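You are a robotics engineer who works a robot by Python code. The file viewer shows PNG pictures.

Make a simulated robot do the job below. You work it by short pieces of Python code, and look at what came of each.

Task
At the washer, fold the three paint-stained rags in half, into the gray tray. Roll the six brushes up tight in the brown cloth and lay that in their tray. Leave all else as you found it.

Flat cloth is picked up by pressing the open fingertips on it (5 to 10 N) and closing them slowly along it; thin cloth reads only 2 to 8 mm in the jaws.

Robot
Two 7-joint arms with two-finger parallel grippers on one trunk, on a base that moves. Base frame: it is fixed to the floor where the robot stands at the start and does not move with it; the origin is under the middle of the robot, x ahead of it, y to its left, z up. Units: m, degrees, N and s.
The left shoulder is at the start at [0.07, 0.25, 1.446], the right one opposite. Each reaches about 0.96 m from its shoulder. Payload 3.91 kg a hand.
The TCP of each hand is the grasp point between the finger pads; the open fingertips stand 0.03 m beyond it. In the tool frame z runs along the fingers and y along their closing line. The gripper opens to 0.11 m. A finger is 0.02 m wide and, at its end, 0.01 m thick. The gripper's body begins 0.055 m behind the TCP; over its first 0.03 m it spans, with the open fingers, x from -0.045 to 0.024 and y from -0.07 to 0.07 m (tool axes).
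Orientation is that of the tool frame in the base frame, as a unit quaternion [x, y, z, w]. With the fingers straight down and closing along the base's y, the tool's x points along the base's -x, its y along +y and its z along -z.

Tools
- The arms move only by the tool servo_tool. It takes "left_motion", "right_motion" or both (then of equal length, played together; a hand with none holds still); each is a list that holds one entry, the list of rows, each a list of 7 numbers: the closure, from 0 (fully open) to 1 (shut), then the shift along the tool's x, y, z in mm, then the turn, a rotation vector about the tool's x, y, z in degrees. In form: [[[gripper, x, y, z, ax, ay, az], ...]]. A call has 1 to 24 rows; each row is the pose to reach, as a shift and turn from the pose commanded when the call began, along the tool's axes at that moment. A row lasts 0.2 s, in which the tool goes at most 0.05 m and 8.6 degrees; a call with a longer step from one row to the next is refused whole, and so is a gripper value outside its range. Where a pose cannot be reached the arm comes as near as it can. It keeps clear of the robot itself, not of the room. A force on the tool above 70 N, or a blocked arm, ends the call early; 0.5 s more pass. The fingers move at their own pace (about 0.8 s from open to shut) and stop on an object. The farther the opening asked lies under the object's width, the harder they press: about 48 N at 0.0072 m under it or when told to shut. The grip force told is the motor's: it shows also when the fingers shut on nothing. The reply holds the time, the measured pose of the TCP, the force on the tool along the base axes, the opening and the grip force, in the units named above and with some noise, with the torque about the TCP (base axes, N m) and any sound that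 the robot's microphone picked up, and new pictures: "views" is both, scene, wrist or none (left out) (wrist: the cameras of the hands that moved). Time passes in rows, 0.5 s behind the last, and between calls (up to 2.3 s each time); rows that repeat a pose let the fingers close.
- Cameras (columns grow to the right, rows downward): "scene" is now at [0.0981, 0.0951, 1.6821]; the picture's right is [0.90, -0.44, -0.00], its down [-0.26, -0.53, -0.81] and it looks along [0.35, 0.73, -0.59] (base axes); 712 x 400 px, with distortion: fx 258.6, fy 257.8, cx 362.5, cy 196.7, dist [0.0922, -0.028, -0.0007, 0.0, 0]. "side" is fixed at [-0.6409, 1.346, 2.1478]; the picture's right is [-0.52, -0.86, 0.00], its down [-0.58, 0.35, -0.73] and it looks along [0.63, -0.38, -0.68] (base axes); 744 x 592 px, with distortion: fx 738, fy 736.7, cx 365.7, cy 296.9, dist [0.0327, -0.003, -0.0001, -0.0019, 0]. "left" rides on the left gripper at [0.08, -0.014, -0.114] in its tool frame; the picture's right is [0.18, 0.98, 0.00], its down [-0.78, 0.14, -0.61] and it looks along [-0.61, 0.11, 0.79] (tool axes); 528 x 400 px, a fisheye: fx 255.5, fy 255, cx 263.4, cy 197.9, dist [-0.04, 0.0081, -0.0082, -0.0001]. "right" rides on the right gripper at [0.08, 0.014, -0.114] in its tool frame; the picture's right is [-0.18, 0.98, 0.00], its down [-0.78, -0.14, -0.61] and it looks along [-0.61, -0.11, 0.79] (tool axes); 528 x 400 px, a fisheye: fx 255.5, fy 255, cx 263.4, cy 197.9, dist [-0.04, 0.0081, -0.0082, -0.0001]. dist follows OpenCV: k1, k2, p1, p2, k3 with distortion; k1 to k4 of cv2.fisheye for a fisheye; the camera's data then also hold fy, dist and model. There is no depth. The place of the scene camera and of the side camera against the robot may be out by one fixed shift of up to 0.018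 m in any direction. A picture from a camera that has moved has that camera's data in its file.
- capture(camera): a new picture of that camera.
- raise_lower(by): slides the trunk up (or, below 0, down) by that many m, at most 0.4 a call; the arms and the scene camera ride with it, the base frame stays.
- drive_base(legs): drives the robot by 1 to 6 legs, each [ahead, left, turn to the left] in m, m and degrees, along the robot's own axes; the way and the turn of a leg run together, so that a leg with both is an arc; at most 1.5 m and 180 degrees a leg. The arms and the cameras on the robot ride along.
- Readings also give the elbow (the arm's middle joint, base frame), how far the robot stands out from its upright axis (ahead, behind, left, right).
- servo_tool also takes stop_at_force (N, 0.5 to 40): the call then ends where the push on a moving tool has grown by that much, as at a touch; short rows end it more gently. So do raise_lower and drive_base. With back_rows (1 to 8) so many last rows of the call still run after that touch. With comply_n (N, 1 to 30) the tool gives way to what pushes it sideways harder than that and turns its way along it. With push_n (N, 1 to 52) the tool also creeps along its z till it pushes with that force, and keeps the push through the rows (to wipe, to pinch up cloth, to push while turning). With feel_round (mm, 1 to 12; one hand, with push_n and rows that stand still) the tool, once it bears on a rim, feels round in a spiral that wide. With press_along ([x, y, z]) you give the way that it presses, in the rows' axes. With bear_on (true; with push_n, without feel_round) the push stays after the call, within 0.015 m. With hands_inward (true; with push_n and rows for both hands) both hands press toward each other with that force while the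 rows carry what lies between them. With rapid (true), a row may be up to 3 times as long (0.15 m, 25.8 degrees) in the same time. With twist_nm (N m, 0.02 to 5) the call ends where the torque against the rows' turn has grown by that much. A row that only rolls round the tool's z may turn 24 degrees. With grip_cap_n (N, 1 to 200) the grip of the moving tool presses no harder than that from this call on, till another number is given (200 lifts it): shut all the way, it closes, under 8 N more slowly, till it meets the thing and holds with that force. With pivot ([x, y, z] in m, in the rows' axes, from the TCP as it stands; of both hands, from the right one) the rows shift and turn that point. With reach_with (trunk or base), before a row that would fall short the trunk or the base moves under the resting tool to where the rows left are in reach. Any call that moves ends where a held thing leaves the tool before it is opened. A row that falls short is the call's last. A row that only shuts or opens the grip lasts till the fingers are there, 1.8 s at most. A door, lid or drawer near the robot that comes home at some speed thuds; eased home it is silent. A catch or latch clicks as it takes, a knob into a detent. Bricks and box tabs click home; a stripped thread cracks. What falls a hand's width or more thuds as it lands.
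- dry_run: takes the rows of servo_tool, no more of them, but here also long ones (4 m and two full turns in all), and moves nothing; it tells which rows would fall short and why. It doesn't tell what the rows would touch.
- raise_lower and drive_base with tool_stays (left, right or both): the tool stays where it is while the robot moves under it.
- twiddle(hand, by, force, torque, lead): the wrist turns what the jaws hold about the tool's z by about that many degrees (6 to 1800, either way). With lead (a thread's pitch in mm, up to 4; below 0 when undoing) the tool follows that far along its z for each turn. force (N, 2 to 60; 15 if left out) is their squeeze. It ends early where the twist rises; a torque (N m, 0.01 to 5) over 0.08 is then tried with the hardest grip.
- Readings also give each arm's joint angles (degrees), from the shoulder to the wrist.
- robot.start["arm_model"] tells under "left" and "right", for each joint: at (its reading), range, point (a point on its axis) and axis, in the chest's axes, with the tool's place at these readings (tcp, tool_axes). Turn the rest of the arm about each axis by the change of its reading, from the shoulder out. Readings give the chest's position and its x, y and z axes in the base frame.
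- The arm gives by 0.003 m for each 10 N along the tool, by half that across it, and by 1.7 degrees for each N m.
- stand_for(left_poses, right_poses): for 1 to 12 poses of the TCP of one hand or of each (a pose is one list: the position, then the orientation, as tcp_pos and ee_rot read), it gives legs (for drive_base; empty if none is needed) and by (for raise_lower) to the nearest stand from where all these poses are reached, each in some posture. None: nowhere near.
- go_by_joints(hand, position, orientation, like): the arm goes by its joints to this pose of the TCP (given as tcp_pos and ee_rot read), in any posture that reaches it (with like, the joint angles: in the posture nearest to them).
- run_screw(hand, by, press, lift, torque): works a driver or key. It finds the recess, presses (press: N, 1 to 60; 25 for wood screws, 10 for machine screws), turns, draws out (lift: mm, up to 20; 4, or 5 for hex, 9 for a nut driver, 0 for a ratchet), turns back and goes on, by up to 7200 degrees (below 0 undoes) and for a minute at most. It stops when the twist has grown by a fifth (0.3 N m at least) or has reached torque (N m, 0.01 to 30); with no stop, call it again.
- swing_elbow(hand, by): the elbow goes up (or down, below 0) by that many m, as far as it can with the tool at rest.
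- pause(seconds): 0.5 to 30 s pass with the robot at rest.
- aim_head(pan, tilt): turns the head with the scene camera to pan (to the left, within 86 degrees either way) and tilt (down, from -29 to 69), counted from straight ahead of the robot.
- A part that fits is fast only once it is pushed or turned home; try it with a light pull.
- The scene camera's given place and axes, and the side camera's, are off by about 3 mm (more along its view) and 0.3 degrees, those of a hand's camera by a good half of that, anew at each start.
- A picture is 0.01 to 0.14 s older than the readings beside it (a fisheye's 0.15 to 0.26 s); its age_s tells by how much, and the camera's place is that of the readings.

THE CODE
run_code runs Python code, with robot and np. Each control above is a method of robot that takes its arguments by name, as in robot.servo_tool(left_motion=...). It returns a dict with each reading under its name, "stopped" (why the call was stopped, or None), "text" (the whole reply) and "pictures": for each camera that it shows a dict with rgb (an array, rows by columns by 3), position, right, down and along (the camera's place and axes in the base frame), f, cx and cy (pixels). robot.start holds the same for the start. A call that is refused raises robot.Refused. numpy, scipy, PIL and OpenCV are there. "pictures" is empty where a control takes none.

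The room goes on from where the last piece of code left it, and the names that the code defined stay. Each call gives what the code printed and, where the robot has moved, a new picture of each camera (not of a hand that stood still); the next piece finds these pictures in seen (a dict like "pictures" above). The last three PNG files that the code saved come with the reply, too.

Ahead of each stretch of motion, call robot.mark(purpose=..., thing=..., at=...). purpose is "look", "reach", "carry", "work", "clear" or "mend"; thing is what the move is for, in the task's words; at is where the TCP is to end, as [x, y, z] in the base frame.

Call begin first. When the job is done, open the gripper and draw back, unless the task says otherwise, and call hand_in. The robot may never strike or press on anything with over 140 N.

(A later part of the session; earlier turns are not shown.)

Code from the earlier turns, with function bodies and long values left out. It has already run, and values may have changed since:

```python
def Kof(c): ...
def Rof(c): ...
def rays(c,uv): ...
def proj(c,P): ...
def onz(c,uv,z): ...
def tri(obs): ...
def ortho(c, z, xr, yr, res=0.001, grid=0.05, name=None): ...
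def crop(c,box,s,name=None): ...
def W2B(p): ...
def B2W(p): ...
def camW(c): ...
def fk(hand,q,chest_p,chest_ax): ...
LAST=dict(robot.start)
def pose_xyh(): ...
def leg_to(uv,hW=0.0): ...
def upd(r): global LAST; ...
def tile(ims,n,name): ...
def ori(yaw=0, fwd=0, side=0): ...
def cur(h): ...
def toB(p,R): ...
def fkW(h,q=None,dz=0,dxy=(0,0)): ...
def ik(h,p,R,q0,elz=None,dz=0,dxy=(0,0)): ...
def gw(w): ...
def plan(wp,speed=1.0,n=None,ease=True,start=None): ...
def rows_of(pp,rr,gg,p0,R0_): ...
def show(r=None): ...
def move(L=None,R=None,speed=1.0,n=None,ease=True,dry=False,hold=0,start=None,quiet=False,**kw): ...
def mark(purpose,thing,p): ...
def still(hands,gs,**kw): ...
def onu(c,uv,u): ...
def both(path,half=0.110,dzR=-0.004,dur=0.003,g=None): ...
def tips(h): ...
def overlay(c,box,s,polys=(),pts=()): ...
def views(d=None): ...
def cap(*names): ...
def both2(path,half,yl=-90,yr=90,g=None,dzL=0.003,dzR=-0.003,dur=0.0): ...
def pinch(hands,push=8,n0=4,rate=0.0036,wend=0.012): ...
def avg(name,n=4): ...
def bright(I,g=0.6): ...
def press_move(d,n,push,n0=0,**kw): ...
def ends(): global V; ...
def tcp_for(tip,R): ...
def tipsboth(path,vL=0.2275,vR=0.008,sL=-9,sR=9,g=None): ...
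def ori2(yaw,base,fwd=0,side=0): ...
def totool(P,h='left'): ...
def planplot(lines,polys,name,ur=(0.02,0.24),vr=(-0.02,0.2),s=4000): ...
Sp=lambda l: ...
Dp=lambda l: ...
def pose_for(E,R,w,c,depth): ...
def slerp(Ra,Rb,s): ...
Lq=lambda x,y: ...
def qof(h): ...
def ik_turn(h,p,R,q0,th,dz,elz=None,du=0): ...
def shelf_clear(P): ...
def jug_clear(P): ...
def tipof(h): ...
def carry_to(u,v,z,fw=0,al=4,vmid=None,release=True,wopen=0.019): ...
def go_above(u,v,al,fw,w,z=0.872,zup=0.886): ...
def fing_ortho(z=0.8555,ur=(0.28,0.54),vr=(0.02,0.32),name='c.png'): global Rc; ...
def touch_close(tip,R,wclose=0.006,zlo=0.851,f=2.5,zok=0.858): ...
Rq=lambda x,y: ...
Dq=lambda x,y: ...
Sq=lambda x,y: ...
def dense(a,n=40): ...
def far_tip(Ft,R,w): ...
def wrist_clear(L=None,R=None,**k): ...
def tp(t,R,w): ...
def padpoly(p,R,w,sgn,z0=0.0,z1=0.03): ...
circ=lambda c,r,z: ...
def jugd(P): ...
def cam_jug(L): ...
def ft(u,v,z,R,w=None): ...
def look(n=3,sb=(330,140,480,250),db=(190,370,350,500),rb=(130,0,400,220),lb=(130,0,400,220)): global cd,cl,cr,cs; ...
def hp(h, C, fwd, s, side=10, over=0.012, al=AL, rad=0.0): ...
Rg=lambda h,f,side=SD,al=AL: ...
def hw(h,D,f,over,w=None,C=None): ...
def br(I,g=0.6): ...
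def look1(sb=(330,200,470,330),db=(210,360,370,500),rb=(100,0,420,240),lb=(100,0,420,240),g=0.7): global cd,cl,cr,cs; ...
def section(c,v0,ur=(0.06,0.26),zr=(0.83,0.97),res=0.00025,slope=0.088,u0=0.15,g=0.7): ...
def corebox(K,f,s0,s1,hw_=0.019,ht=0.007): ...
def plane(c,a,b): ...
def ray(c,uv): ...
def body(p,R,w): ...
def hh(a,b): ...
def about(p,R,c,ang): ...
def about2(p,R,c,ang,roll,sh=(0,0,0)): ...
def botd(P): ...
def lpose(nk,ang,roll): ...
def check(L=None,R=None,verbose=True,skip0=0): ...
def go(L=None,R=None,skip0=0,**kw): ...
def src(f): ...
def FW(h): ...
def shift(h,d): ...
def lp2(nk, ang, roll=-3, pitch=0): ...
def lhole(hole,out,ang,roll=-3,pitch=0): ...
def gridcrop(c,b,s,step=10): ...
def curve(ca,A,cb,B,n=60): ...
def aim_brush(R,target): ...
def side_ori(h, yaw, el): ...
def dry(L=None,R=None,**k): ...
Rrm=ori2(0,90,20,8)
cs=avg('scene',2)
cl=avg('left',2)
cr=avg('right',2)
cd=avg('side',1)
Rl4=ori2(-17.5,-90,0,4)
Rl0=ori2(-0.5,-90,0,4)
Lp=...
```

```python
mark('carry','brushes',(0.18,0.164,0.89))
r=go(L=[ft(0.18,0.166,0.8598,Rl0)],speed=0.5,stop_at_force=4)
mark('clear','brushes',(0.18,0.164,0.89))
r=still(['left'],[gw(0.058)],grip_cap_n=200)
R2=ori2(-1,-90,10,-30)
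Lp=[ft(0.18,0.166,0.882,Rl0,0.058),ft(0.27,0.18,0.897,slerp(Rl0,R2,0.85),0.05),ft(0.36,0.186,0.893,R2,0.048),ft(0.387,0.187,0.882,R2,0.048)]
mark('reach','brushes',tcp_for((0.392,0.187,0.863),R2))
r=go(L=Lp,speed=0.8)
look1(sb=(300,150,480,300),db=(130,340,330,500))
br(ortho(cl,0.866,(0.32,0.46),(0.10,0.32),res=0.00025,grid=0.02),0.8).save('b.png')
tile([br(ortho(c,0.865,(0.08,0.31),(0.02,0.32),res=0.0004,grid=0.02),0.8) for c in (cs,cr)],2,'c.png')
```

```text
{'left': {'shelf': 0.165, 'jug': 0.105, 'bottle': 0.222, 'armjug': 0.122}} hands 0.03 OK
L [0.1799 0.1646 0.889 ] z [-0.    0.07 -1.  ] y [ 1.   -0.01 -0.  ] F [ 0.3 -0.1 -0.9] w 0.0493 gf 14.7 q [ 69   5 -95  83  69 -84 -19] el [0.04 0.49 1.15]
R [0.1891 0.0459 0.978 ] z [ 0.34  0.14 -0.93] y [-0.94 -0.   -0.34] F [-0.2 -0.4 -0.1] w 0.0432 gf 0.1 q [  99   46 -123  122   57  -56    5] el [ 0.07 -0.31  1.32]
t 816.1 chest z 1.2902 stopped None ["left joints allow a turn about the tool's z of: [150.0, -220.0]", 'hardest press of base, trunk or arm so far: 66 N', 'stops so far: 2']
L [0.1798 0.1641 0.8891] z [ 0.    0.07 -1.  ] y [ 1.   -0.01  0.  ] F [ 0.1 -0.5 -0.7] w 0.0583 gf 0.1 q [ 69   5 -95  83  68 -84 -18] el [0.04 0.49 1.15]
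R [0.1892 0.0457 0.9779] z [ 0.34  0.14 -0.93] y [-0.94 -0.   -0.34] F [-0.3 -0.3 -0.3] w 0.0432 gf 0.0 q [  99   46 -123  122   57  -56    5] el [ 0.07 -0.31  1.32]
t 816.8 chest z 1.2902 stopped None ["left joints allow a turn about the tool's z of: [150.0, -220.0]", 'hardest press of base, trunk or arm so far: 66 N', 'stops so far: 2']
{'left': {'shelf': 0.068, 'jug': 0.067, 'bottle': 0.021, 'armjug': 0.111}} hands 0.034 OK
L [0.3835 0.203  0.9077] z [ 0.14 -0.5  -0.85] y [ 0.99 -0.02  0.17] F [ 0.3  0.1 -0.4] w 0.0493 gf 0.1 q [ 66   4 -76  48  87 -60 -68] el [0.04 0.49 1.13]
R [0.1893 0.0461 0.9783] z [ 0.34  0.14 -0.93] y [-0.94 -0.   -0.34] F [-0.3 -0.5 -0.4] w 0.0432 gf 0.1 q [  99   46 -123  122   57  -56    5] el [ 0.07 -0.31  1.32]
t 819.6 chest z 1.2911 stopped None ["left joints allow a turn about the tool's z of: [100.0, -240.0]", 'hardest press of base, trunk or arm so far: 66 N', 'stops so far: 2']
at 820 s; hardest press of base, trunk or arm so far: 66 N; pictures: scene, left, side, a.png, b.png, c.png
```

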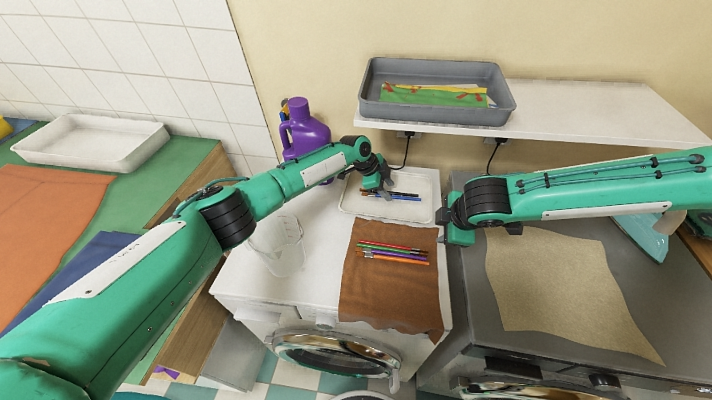

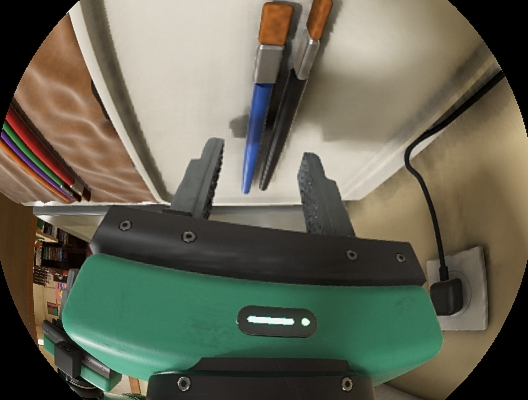

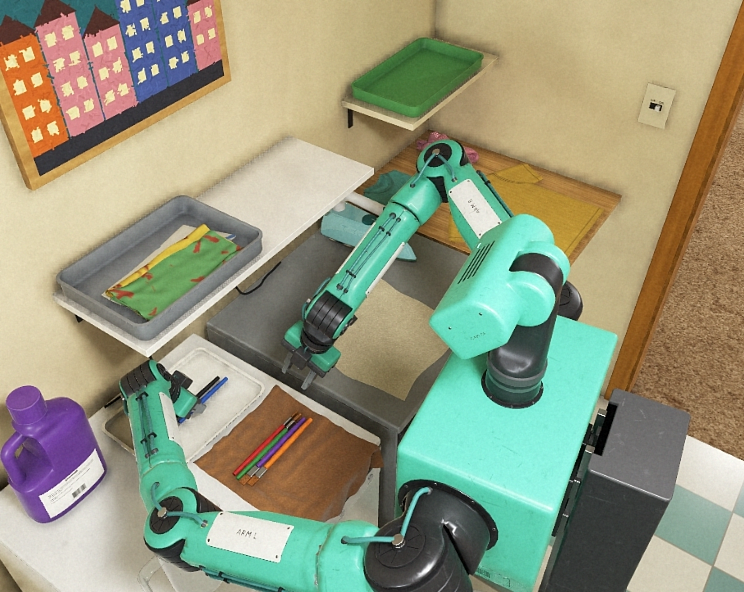

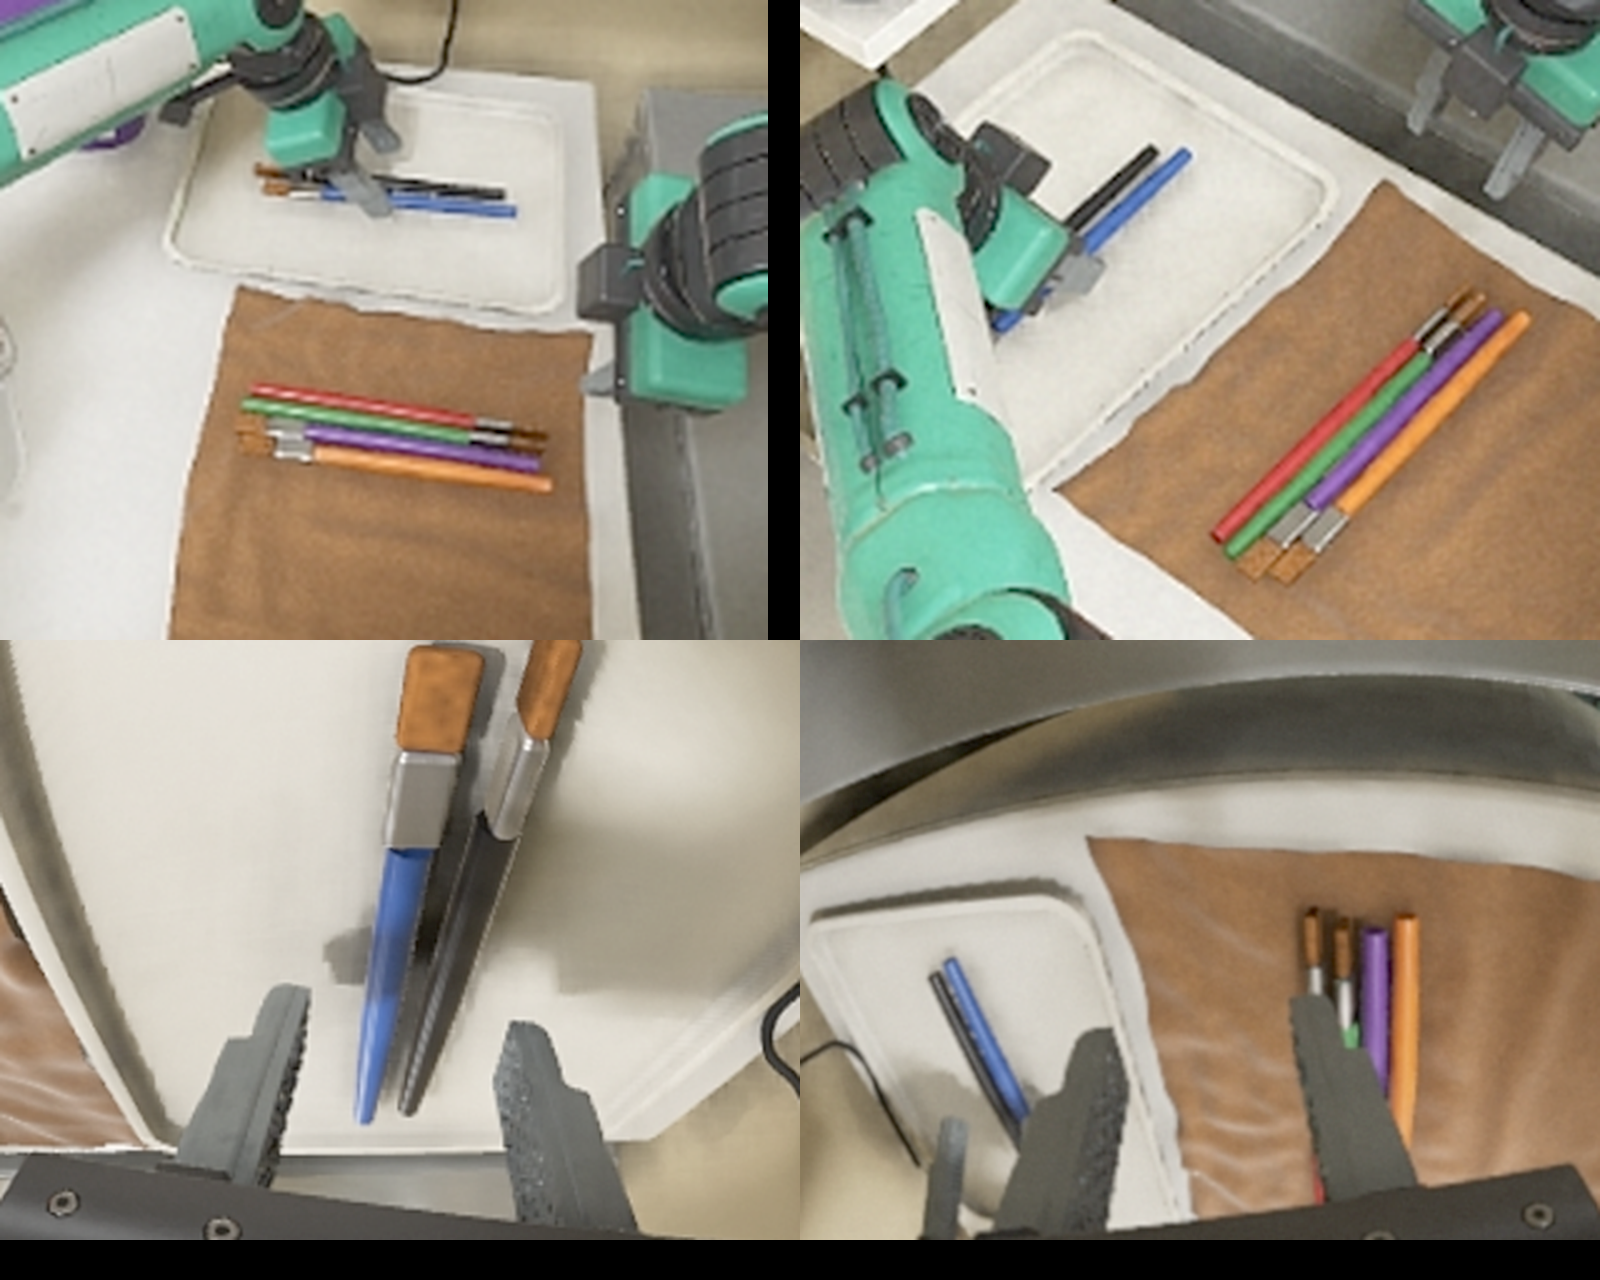

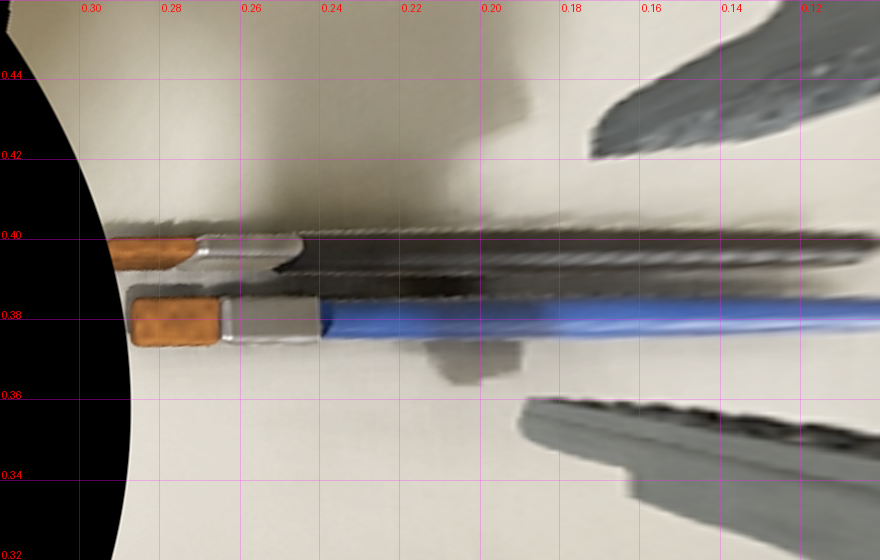

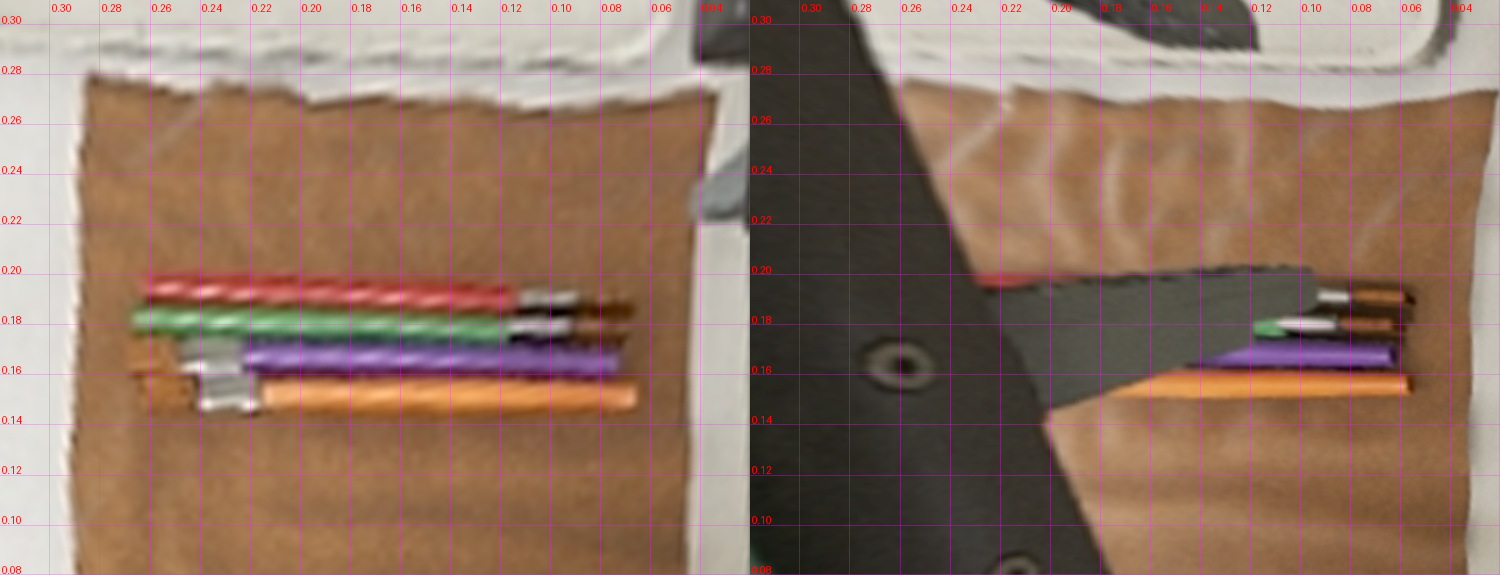

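```python
R2=ori2(-0.5,-90,10,-30)
r=go(L=[ft(0.3885,0.185,0.873,R2,0.041),ft(0.3885,0.184,0.862,R2,0.041)],speed=0.25,stop_at_force=2.5)
print(tipof('left'))
```

```text
{'left': {'shelf': 0.083, 'jug': 0.186, 'bottle': 0.023, 'armjug': 0.101}} hands 0.162 OK
L [0.3835 0.1985 0.8916] z [ 0.15 -0.5  -0.85] y [ 0.98 -0.01  0.17] F [1.  0.3 0.9] w 0.0412 gf 0.0 q [ 64   3 -76  46  86 -58 -68] el [0.04 0.48 1.12]
R [0.1894 0.0458 0.978 ] z [ 0.34  0.14 -0.93] y [-0.94 -0.   -0.34] F [-0.2 -0.4 -0.3] w 0.0432 gf 0.0 q [  99   46 -124  122   57  -56    5] el [ 0.07 -0.31  1.32]
t 821.2 chest z 1.2911 stopped stopped in row 4 (left hand): the force on the tool changed by as much as was asked; the commanded pose now lies on the row's line, as far along as the tool got ["left joints allow a turn about the tool's z of: [100.0, -240.0]", 'hardest press of base, trunk or arm so far: 66 N', 'stops so far: 2', "stopped in row 4 (left hand): the force on the tool changed by as much as was asked; the commanded pose now lies on the row's line, as far along as the tool got"]
[0.3879 0.1835 0.866 ]
at 821 s; hardest press of base, trunk or arm so far: 66 N; pictures: scene, left, side
```

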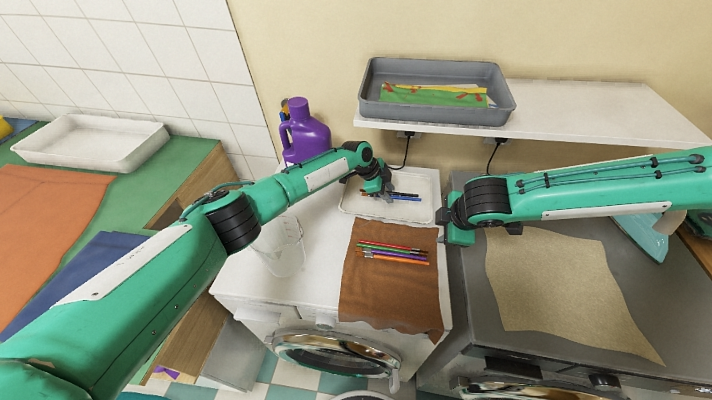

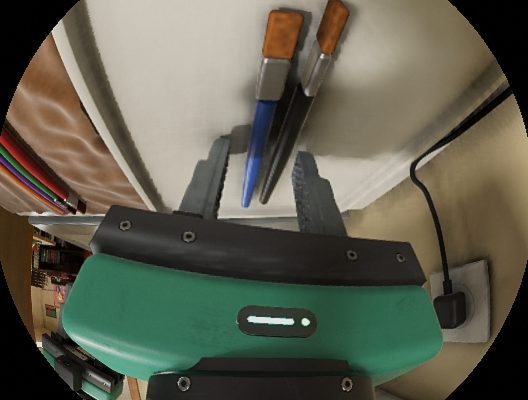

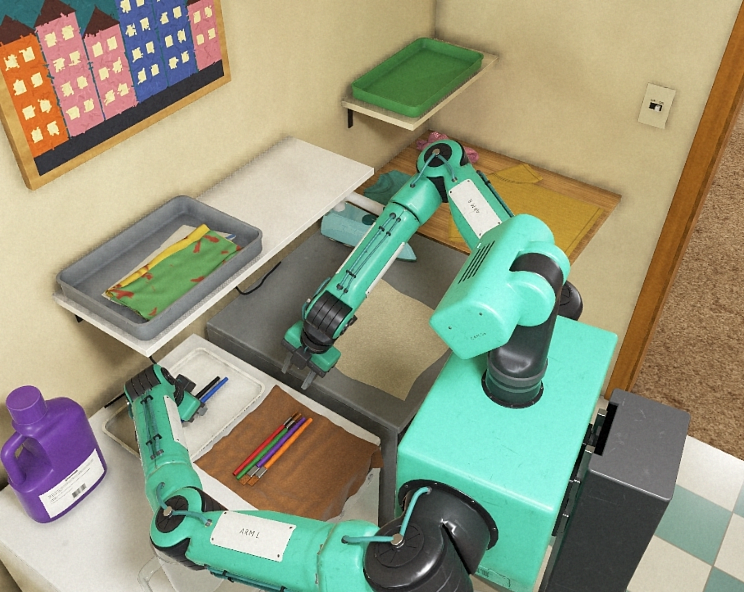

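```python
p,Rr=cur('left')
r=move(L=[(p+np.array([0,0,-0.0008]),Rr,gw(0.031))],n=2,ease=False,quiet=True)
r=still(['left'],[1,1],grip_cap_n=20)
cl=avg('left',1); br(crop(cl,(150,0,400,240),3),0.7).save('a.png')
```

```text
L [0.3844 0.1992 0.8907] z [ 0.15 -0.5  -0.85] y [ 0.98 -0.01  0.17] F [0.8 0.1 1.1] w 0.0232 gf 18.1 q [ 64   3 -75  45  86 -58 -69] el [0.04 0.48 1.12]
R [0.1897 0.0456 0.9785] z [ 0.34  0.14 -0.93] y [-0.94 -0.   -0.34] F [-0.2 -0.2 -0.3] w 0.0432 gf 0.1 q [  99   46 -123  122   57  -56    5] el [ 0.07 -0.31  1.32]
t 827.3 chest z 1.2911 stopped None ["left joints allow a turn about the tool's z of: [100.0, -240.0]", 'hardest press of base, trunk or arm so far: 66 N', 'stops so far: 2']
at 828 s; hardest press of base, trunk or arm so far: 66 N; pictures: scene, left, side, a.png
```

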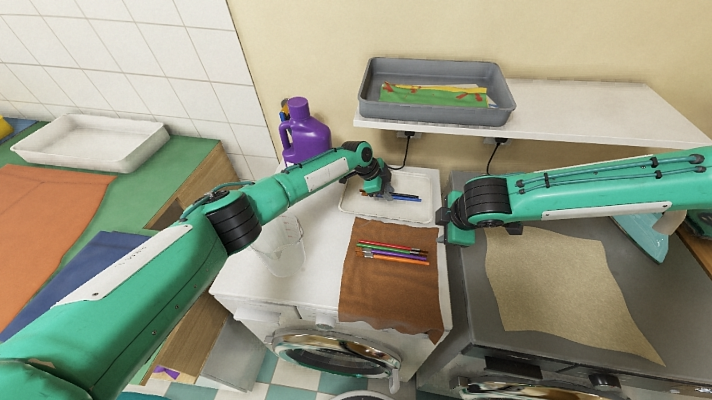

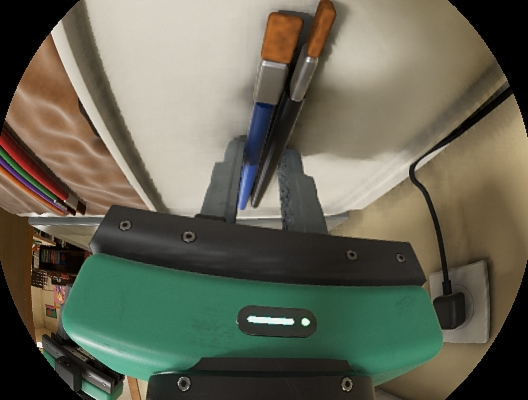

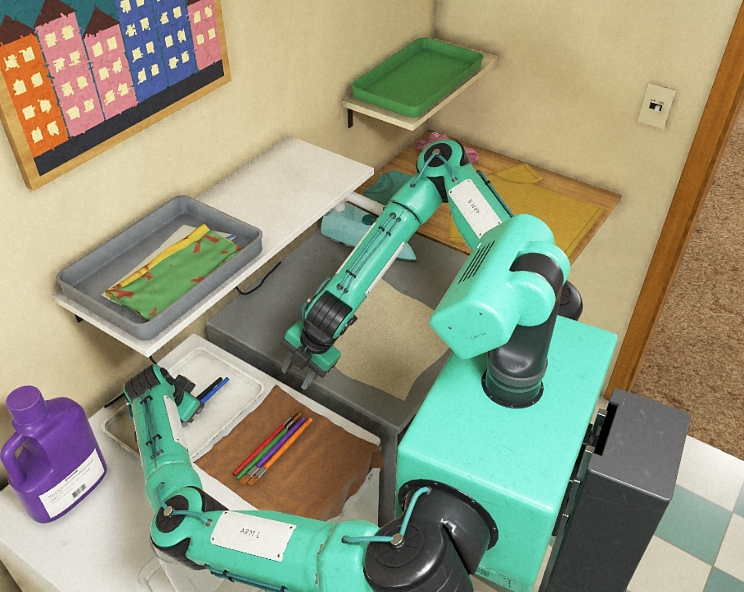

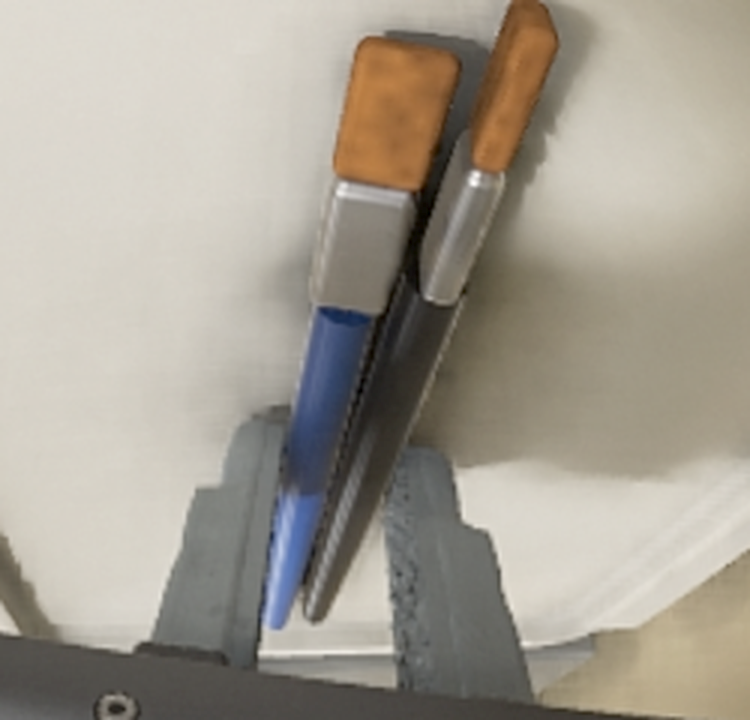

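```python
R3=ori2(-0.8,-90,2,-30)
Lp=[ft(0.383,0.183,0.882,R2),ft(0.29,0.172,0.897,slerp(R2,R3,0.3)),ft(0.195,0.162,0.895,R3),ft(0.179,0.161,0.886,R3)]
mark('carry','brushes',tcp_for((0.179,0.161,0.878),R3))
r=go(L=Lp,speed=0.6)
look1()
br(ortho(cl,0.876,(0.12,0.24),(0.10,0.32),res=0.00025,grid=0.02),0.8).save('b.png')
tile([br(ortho(c,0.875,(0.10,0.26),(0.02,0.32),res=0.0004,grid=0.02),0.8) for c in (cs,cr,cd)],2,'c.png')
```

```text
{'left': {'shelf': 0.071, 'jug': 0.035, 'bottle': 0.026, 'armjug': 0.098}} hands 0.092 OK
L [0.1766 0.1754 0.9118] z [ 0.03 -0.5  -0.87] y [ 1.   -0.01  0.04] F [ 0.4 -0.1 -0.6] w 0.0232 gf 17.8 q [ 60  21 -83  94  75 -60 -31] el [-0.01  0.59  1.1 ]
R [0.1896 0.0459 0.9786] z [ 0.34  0.14 -0.93] y [-0.94 -0.   -0.34] F [-0.3 -0.2 -0.4] w 0.0432 gf 0.1 q [  99   46 -123  122   57  -56    5] el [ 0.07 -0.31  1.32]
t 830.4 chest z 1.2903 stopped None ["left joints allow a turn about the tool's z of: [140.0, -230.0]", 'hardest press of base, trunk or arm so far: 66 N', 'stops so far: 2']
at 831 s; hardest press of base, trunk or arm so far: 66 N; pictures: scene, left, side, a.png, b.png, c.png
```

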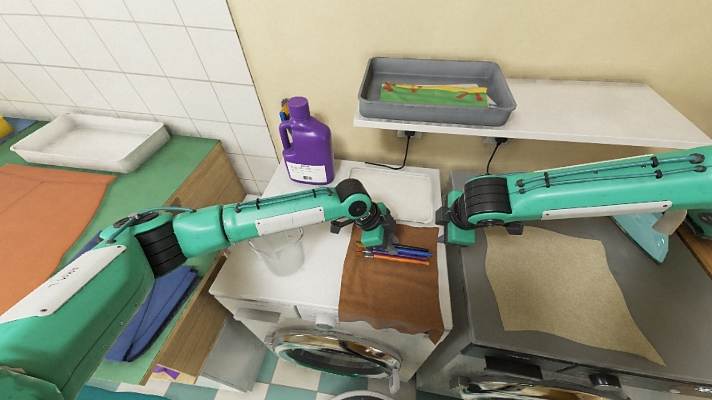

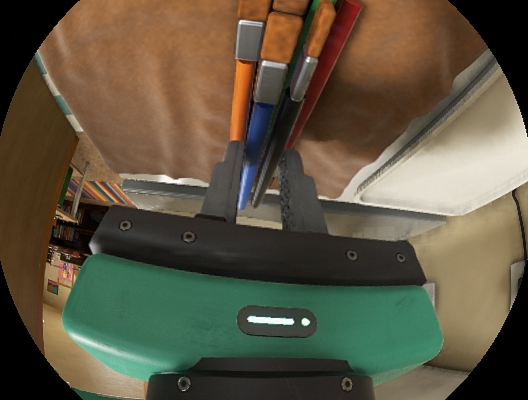

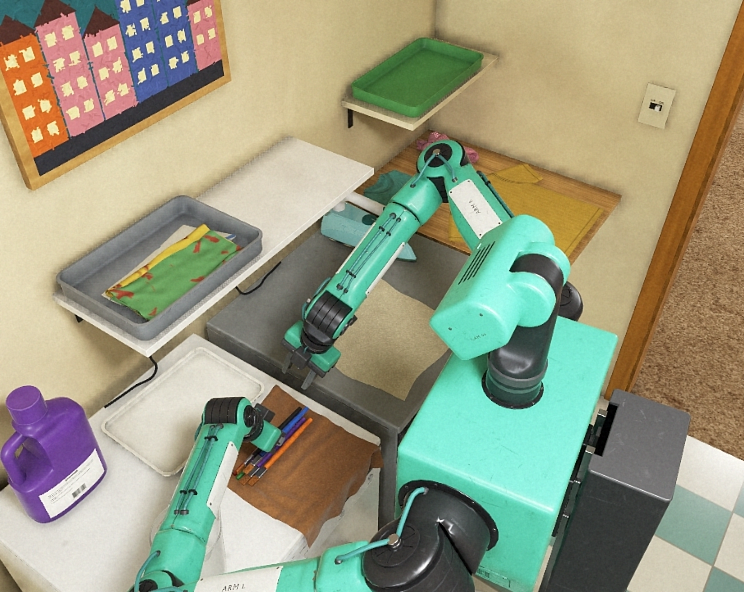

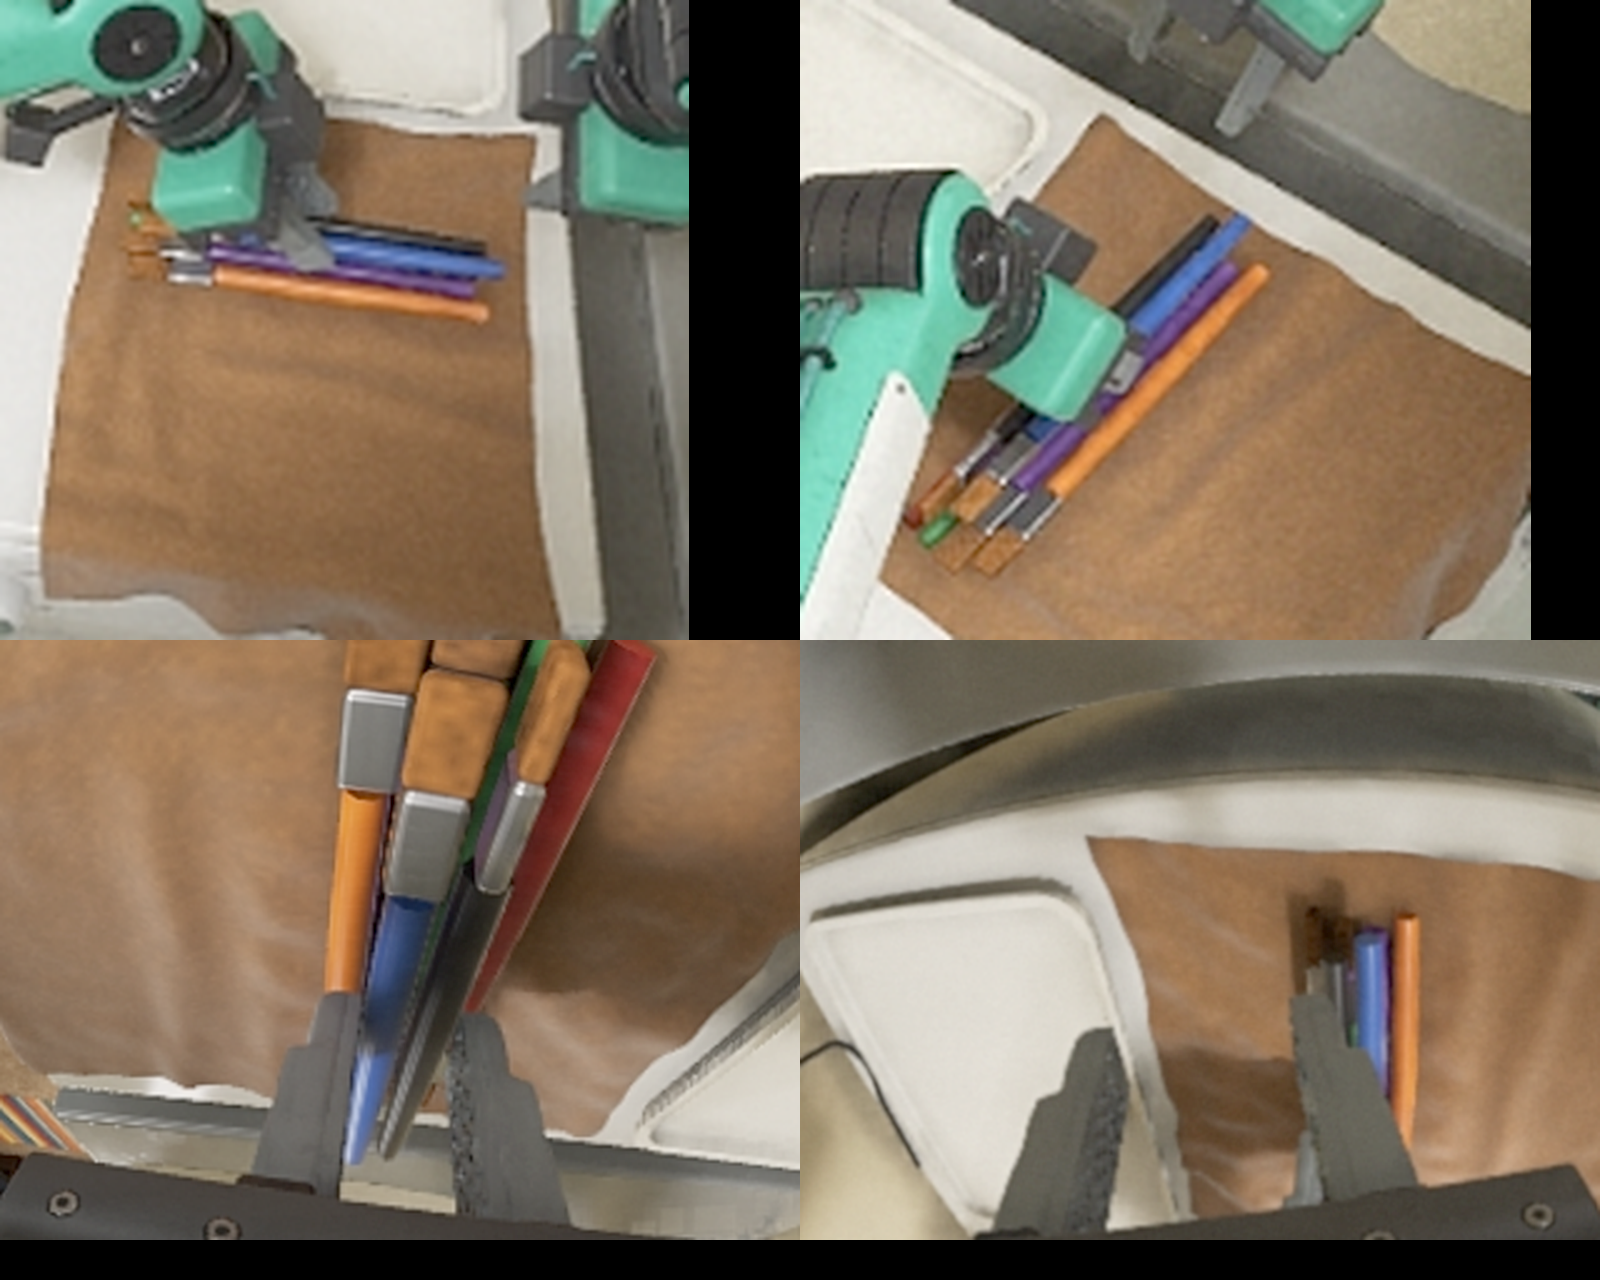

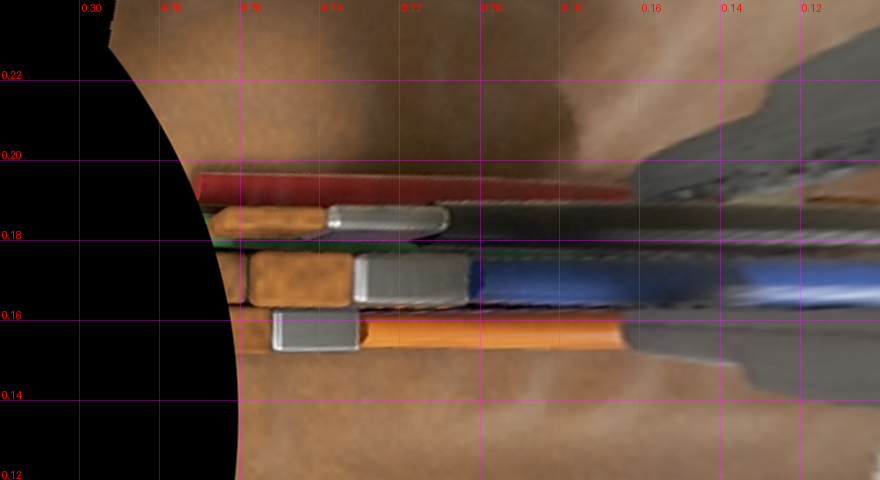

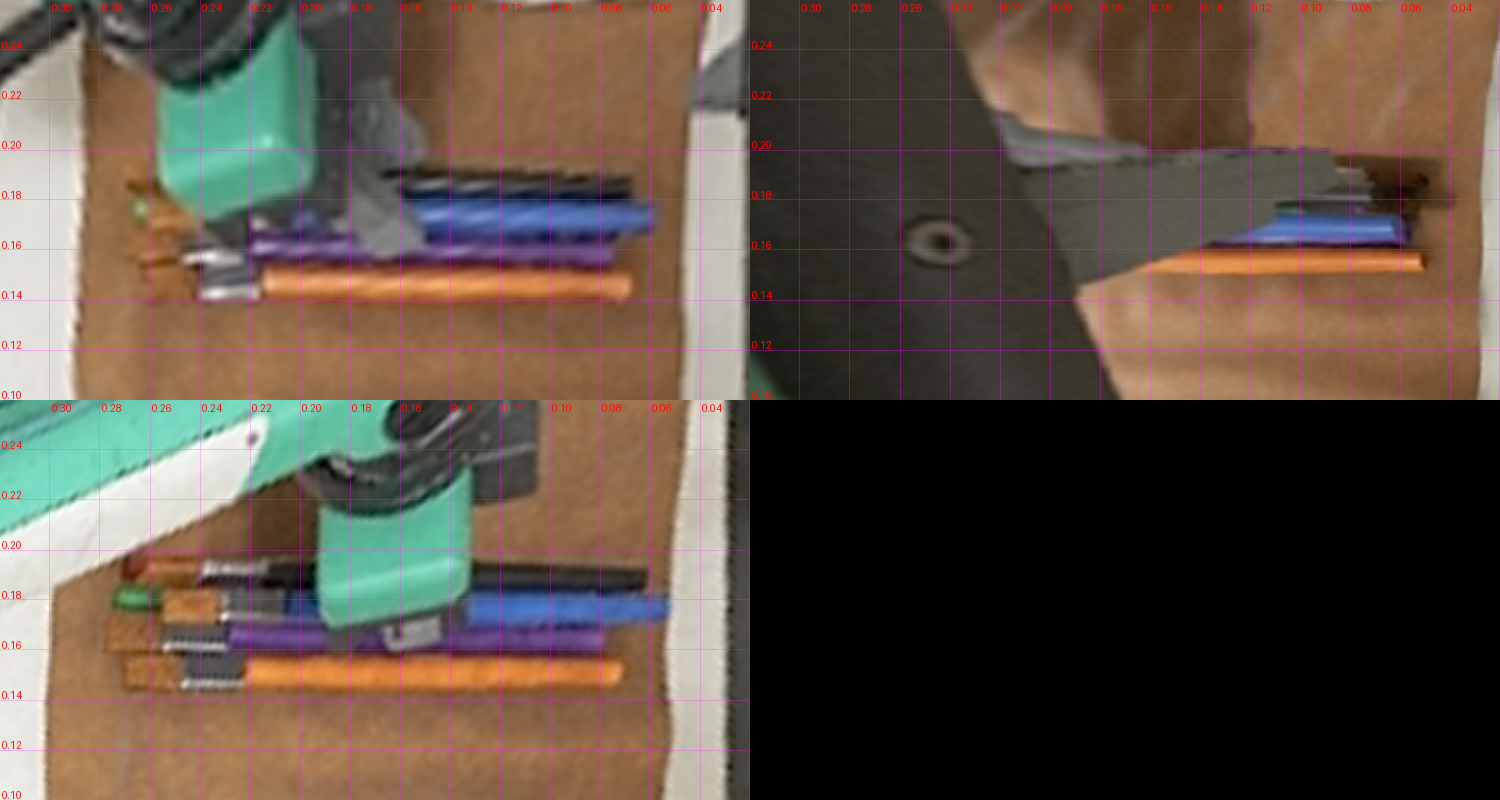

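```python
r=go(L=[ft(0.1785,0.163,0.8765,R3)],speed=0.2,stop_at_force=2.5)
print(tipof('left'))
mark('clear','brushes',tcp_for((0.18,0.17,0.90),R3))
r=still(['left'],[gw(0.032)],grip_cap_n=200)
# plan the two pinches at the far hem (no motion)
t=tipof('left')
for f,s in ((0,10),(5,12),(10,12),(8,18)):
    RL=ori2(0,-90,f,-s); RR=ori2(0,90,f,s)
    Lp=[ft(t[0],t[1]+0.003,0.895,R3,0.032),ft(0.23,0.235,0.905,slerp(R3,RL,0.7),0.036),ft(0.26,0.258,0.885,RL,0.036),ft(0.26,0.258,0.858,RL,0.036)]
    Rp=[ft(0.205,0.05,0.945,Rrm,0.043),ft(0.235,0.06,0.92,slerp(Rrm,RR,0.7),0.036),ft(0.255,0.068,0.88,RR,0.036),ft(0.255,0.068,0.852,RR,0.036)]
    print(f,s,end=' '); check(Lp,Rp)
```

```text
{'left': {'shelf': 0.175, 'jug': 0.033, 'bottle': 0.197, 'armjug': 0.081}} hands 0.094 OK
L [0.1784 0.1782 0.9022] z [ 0.02 -0.5  -0.87] y [ 1.   -0.02  0.04] F [ 0.6  0.4 -1.1] w 0.0232 gf 18.6 q [ 59  21 -83  93  75 -60 -33] el [-0.02  0.59  1.1 ]
R [0.1897 0.0459 0.9785] z [ 0.34  0.14 -0.93] y [-0.94 -0.   -0.34] F [-0.2 -0.4 -0.4] w 0.0432 gf 0.2 q [  99   46 -123  122   57  -56    5] el [ 0.07 -0.31  1.32]
t 834.3 chest z 1.2903 stopped None ["left joints allow a turn about the tool's z of: [140.0, -230.0]", 'hardest press of base, trunk or arm so far: 66 N', 'stops so far: 2']
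[0.1791 0.1632 0.8762]
L [0.1783 0.1785 0.9023] z [ 0.02 -0.5  -0.87] y [ 1.   -0.02  0.04] F [ 0.6  0.1 -0.7] w 0.0322 gf 0.1 q [ 59  21 -83  93  75 -60 -33] el [-0.02  0.59  1.1 ]
R [0.1897 0.0459 0.9785] z [ 0.34  0.14 -0.93] y [-0.94 -0.   -0.34] F [-0.1 -0.3 -0.5] w 0.0432 gf 0.1 q [  99   46 -123  122   57  -56    5] el [ 0.07 -0.31  1.32]
t 835.0 chest z 1.2903 stopped None ["left joints allow a turn about the tool's z of: [140.0, -230.0]", 'hardest press of base, trunk or arm so far: 66 N', 'stops so far: 2']
0 10 {'left': {'shelf': 0.086, 'jug': 0.023, 'bottle': 0.105, 'armjug': 0.084}, 'right': {'shelf': 0.093, 'jug': 0.288, 'bottle': 0.312, 'armjug': 0.376}} hands 0.09 OK
5 12 {'left': {'shelf': 0.106, 'jug': 0.021, 'bottle': 0.11, 'armjug': 0.075}, 'right': {'shelf': 0.111, 'jug': 0.289, 'bottle': 0.318, 'armjug': 0.377}} hands 0.09 NOT OK
10 12 {'left': {'shelf': 0.124, 'jug': 0.02, 'bottle': 0.119, 'armjug': 0.078}, 'right': {'shelf': 0.126, 'jug': 0.287, 'bottle': 0.321, 'armjug': 0.37}} hands 0.09 NOT OK
8 18 {'left': {'shelf': 0.12, 'jug': 0.019, 'bottle': 0.107, 'armjug': 0.068}, 'right': {'shelf': 0.122, 'jug': 0.289, 'bottle': 0.328, 'armjug': 0.385}} hands 0.091 NOT OK
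at 835 s; hardest press of base, trunk or arm so far: 66 N; pictures: scene, left, side
```

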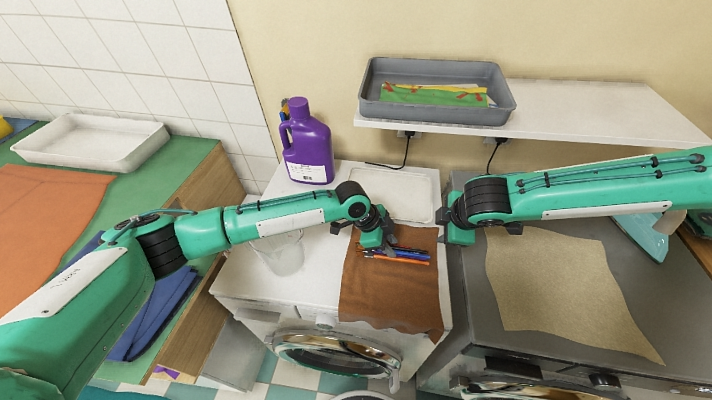

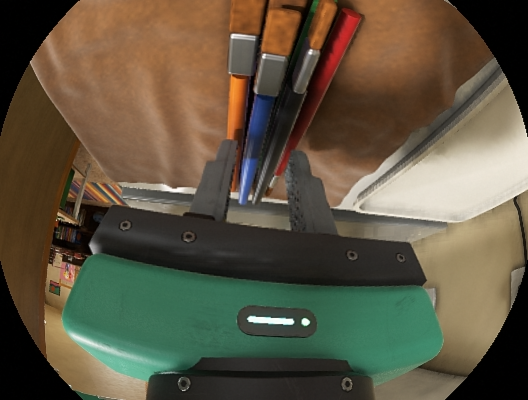

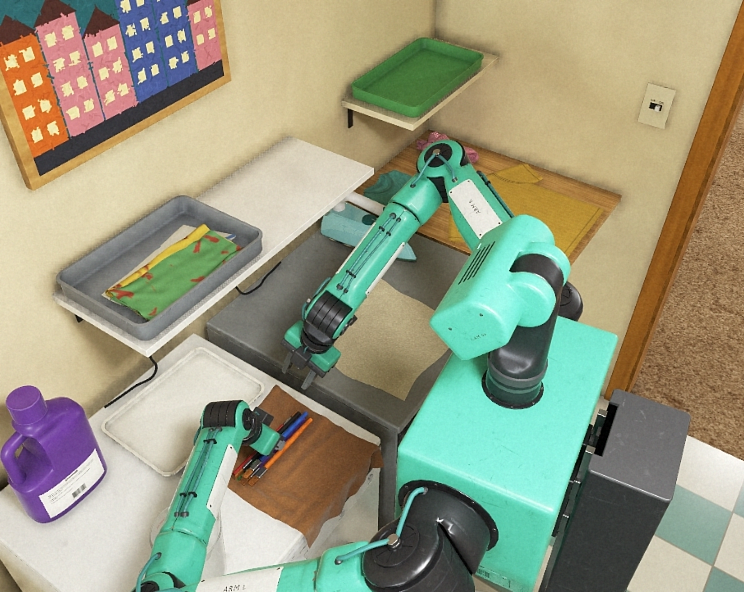

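```python
t=tipof('left')
RL=ori2(0,-90,0,0); RR=ori2(0,90,0,3)
Lp=[ft(t[0],t[1]+0.002,0.897,slerp(R3,RL,0.15),0.032),ft(0.215,0.205,0.912,slerp(R3,RL,0.75),0.036),ft(0.255,0.245,0.895,RL,0.036),ft(0.26,0.25,0.878,RL,0.036)]
Rp=[ft(0.203,0.05,0.947,Rrm,0.043),ft(0.23,0.058,0.925,slerp(Rrm,RR,0.7),0.036),ft(0.25,0.076,0.89,RR,0.036),ft(0.253,0.08,0.872,RR,0.036)]
mark('reach','brown cloth',(0.26,0.25,0.887))
r=go(L=Lp,R=Rp,speed=0.7)
look1()
tile([br(ortho(cl,0.857,(0.12,0.32),(0.18,0.33),res=0.00025,grid=0.01),0.8),br(ortho(cr,0.851,(0.12,0.32),(0.0,0.15),res=0.00025,grid=0.01),0.8)],2,'b.png')
```

```text
{'left': {'shelf': 0.086, 'jug': 0.037, 'bottle': 0.112, 'armjug': 0.101}, 'right': {'shelf': 0.093, 'jug': 0.267, 'bottle': 0.292, 'armjug': 0.342}} hands 0.072 OK
L [0.2602 0.2503 0.9073] z [-0.01 -0.   -1.  ] y [ 1.   -0.   -0.01] F [ 0.1 -0.2 -0.7] w 0.0351 gf 0.1 q [ 71  13 -90  76  73 -81 -34] el [0.04 0.54 1.16]
R [0.253  0.0791 0.9023] z [ 0.    0.05 -1.  ] y [-1.    0.01 -0.  ] F [-0.4 -0.2 -0.2] w 0.0357 gf 0.1 q [  91   32 -121   94   89  -56  -20] el [ 0.12 -0.22  1.29]
t 838.0 chest z 1.2921 stopped None ["left joints allow a turn about the tool's z of: [140.0, -240.0]", "right joints allow a turn about the tool's z of: [190.0, -150.0]", 'hardest press of base, trunk or arm so far: 66 N', 'stops so far: 2']
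at 838 s; hardest press of base, trunk or arm so far: 66 N; pictures: scene, right, left, side, a.png, b.png
```

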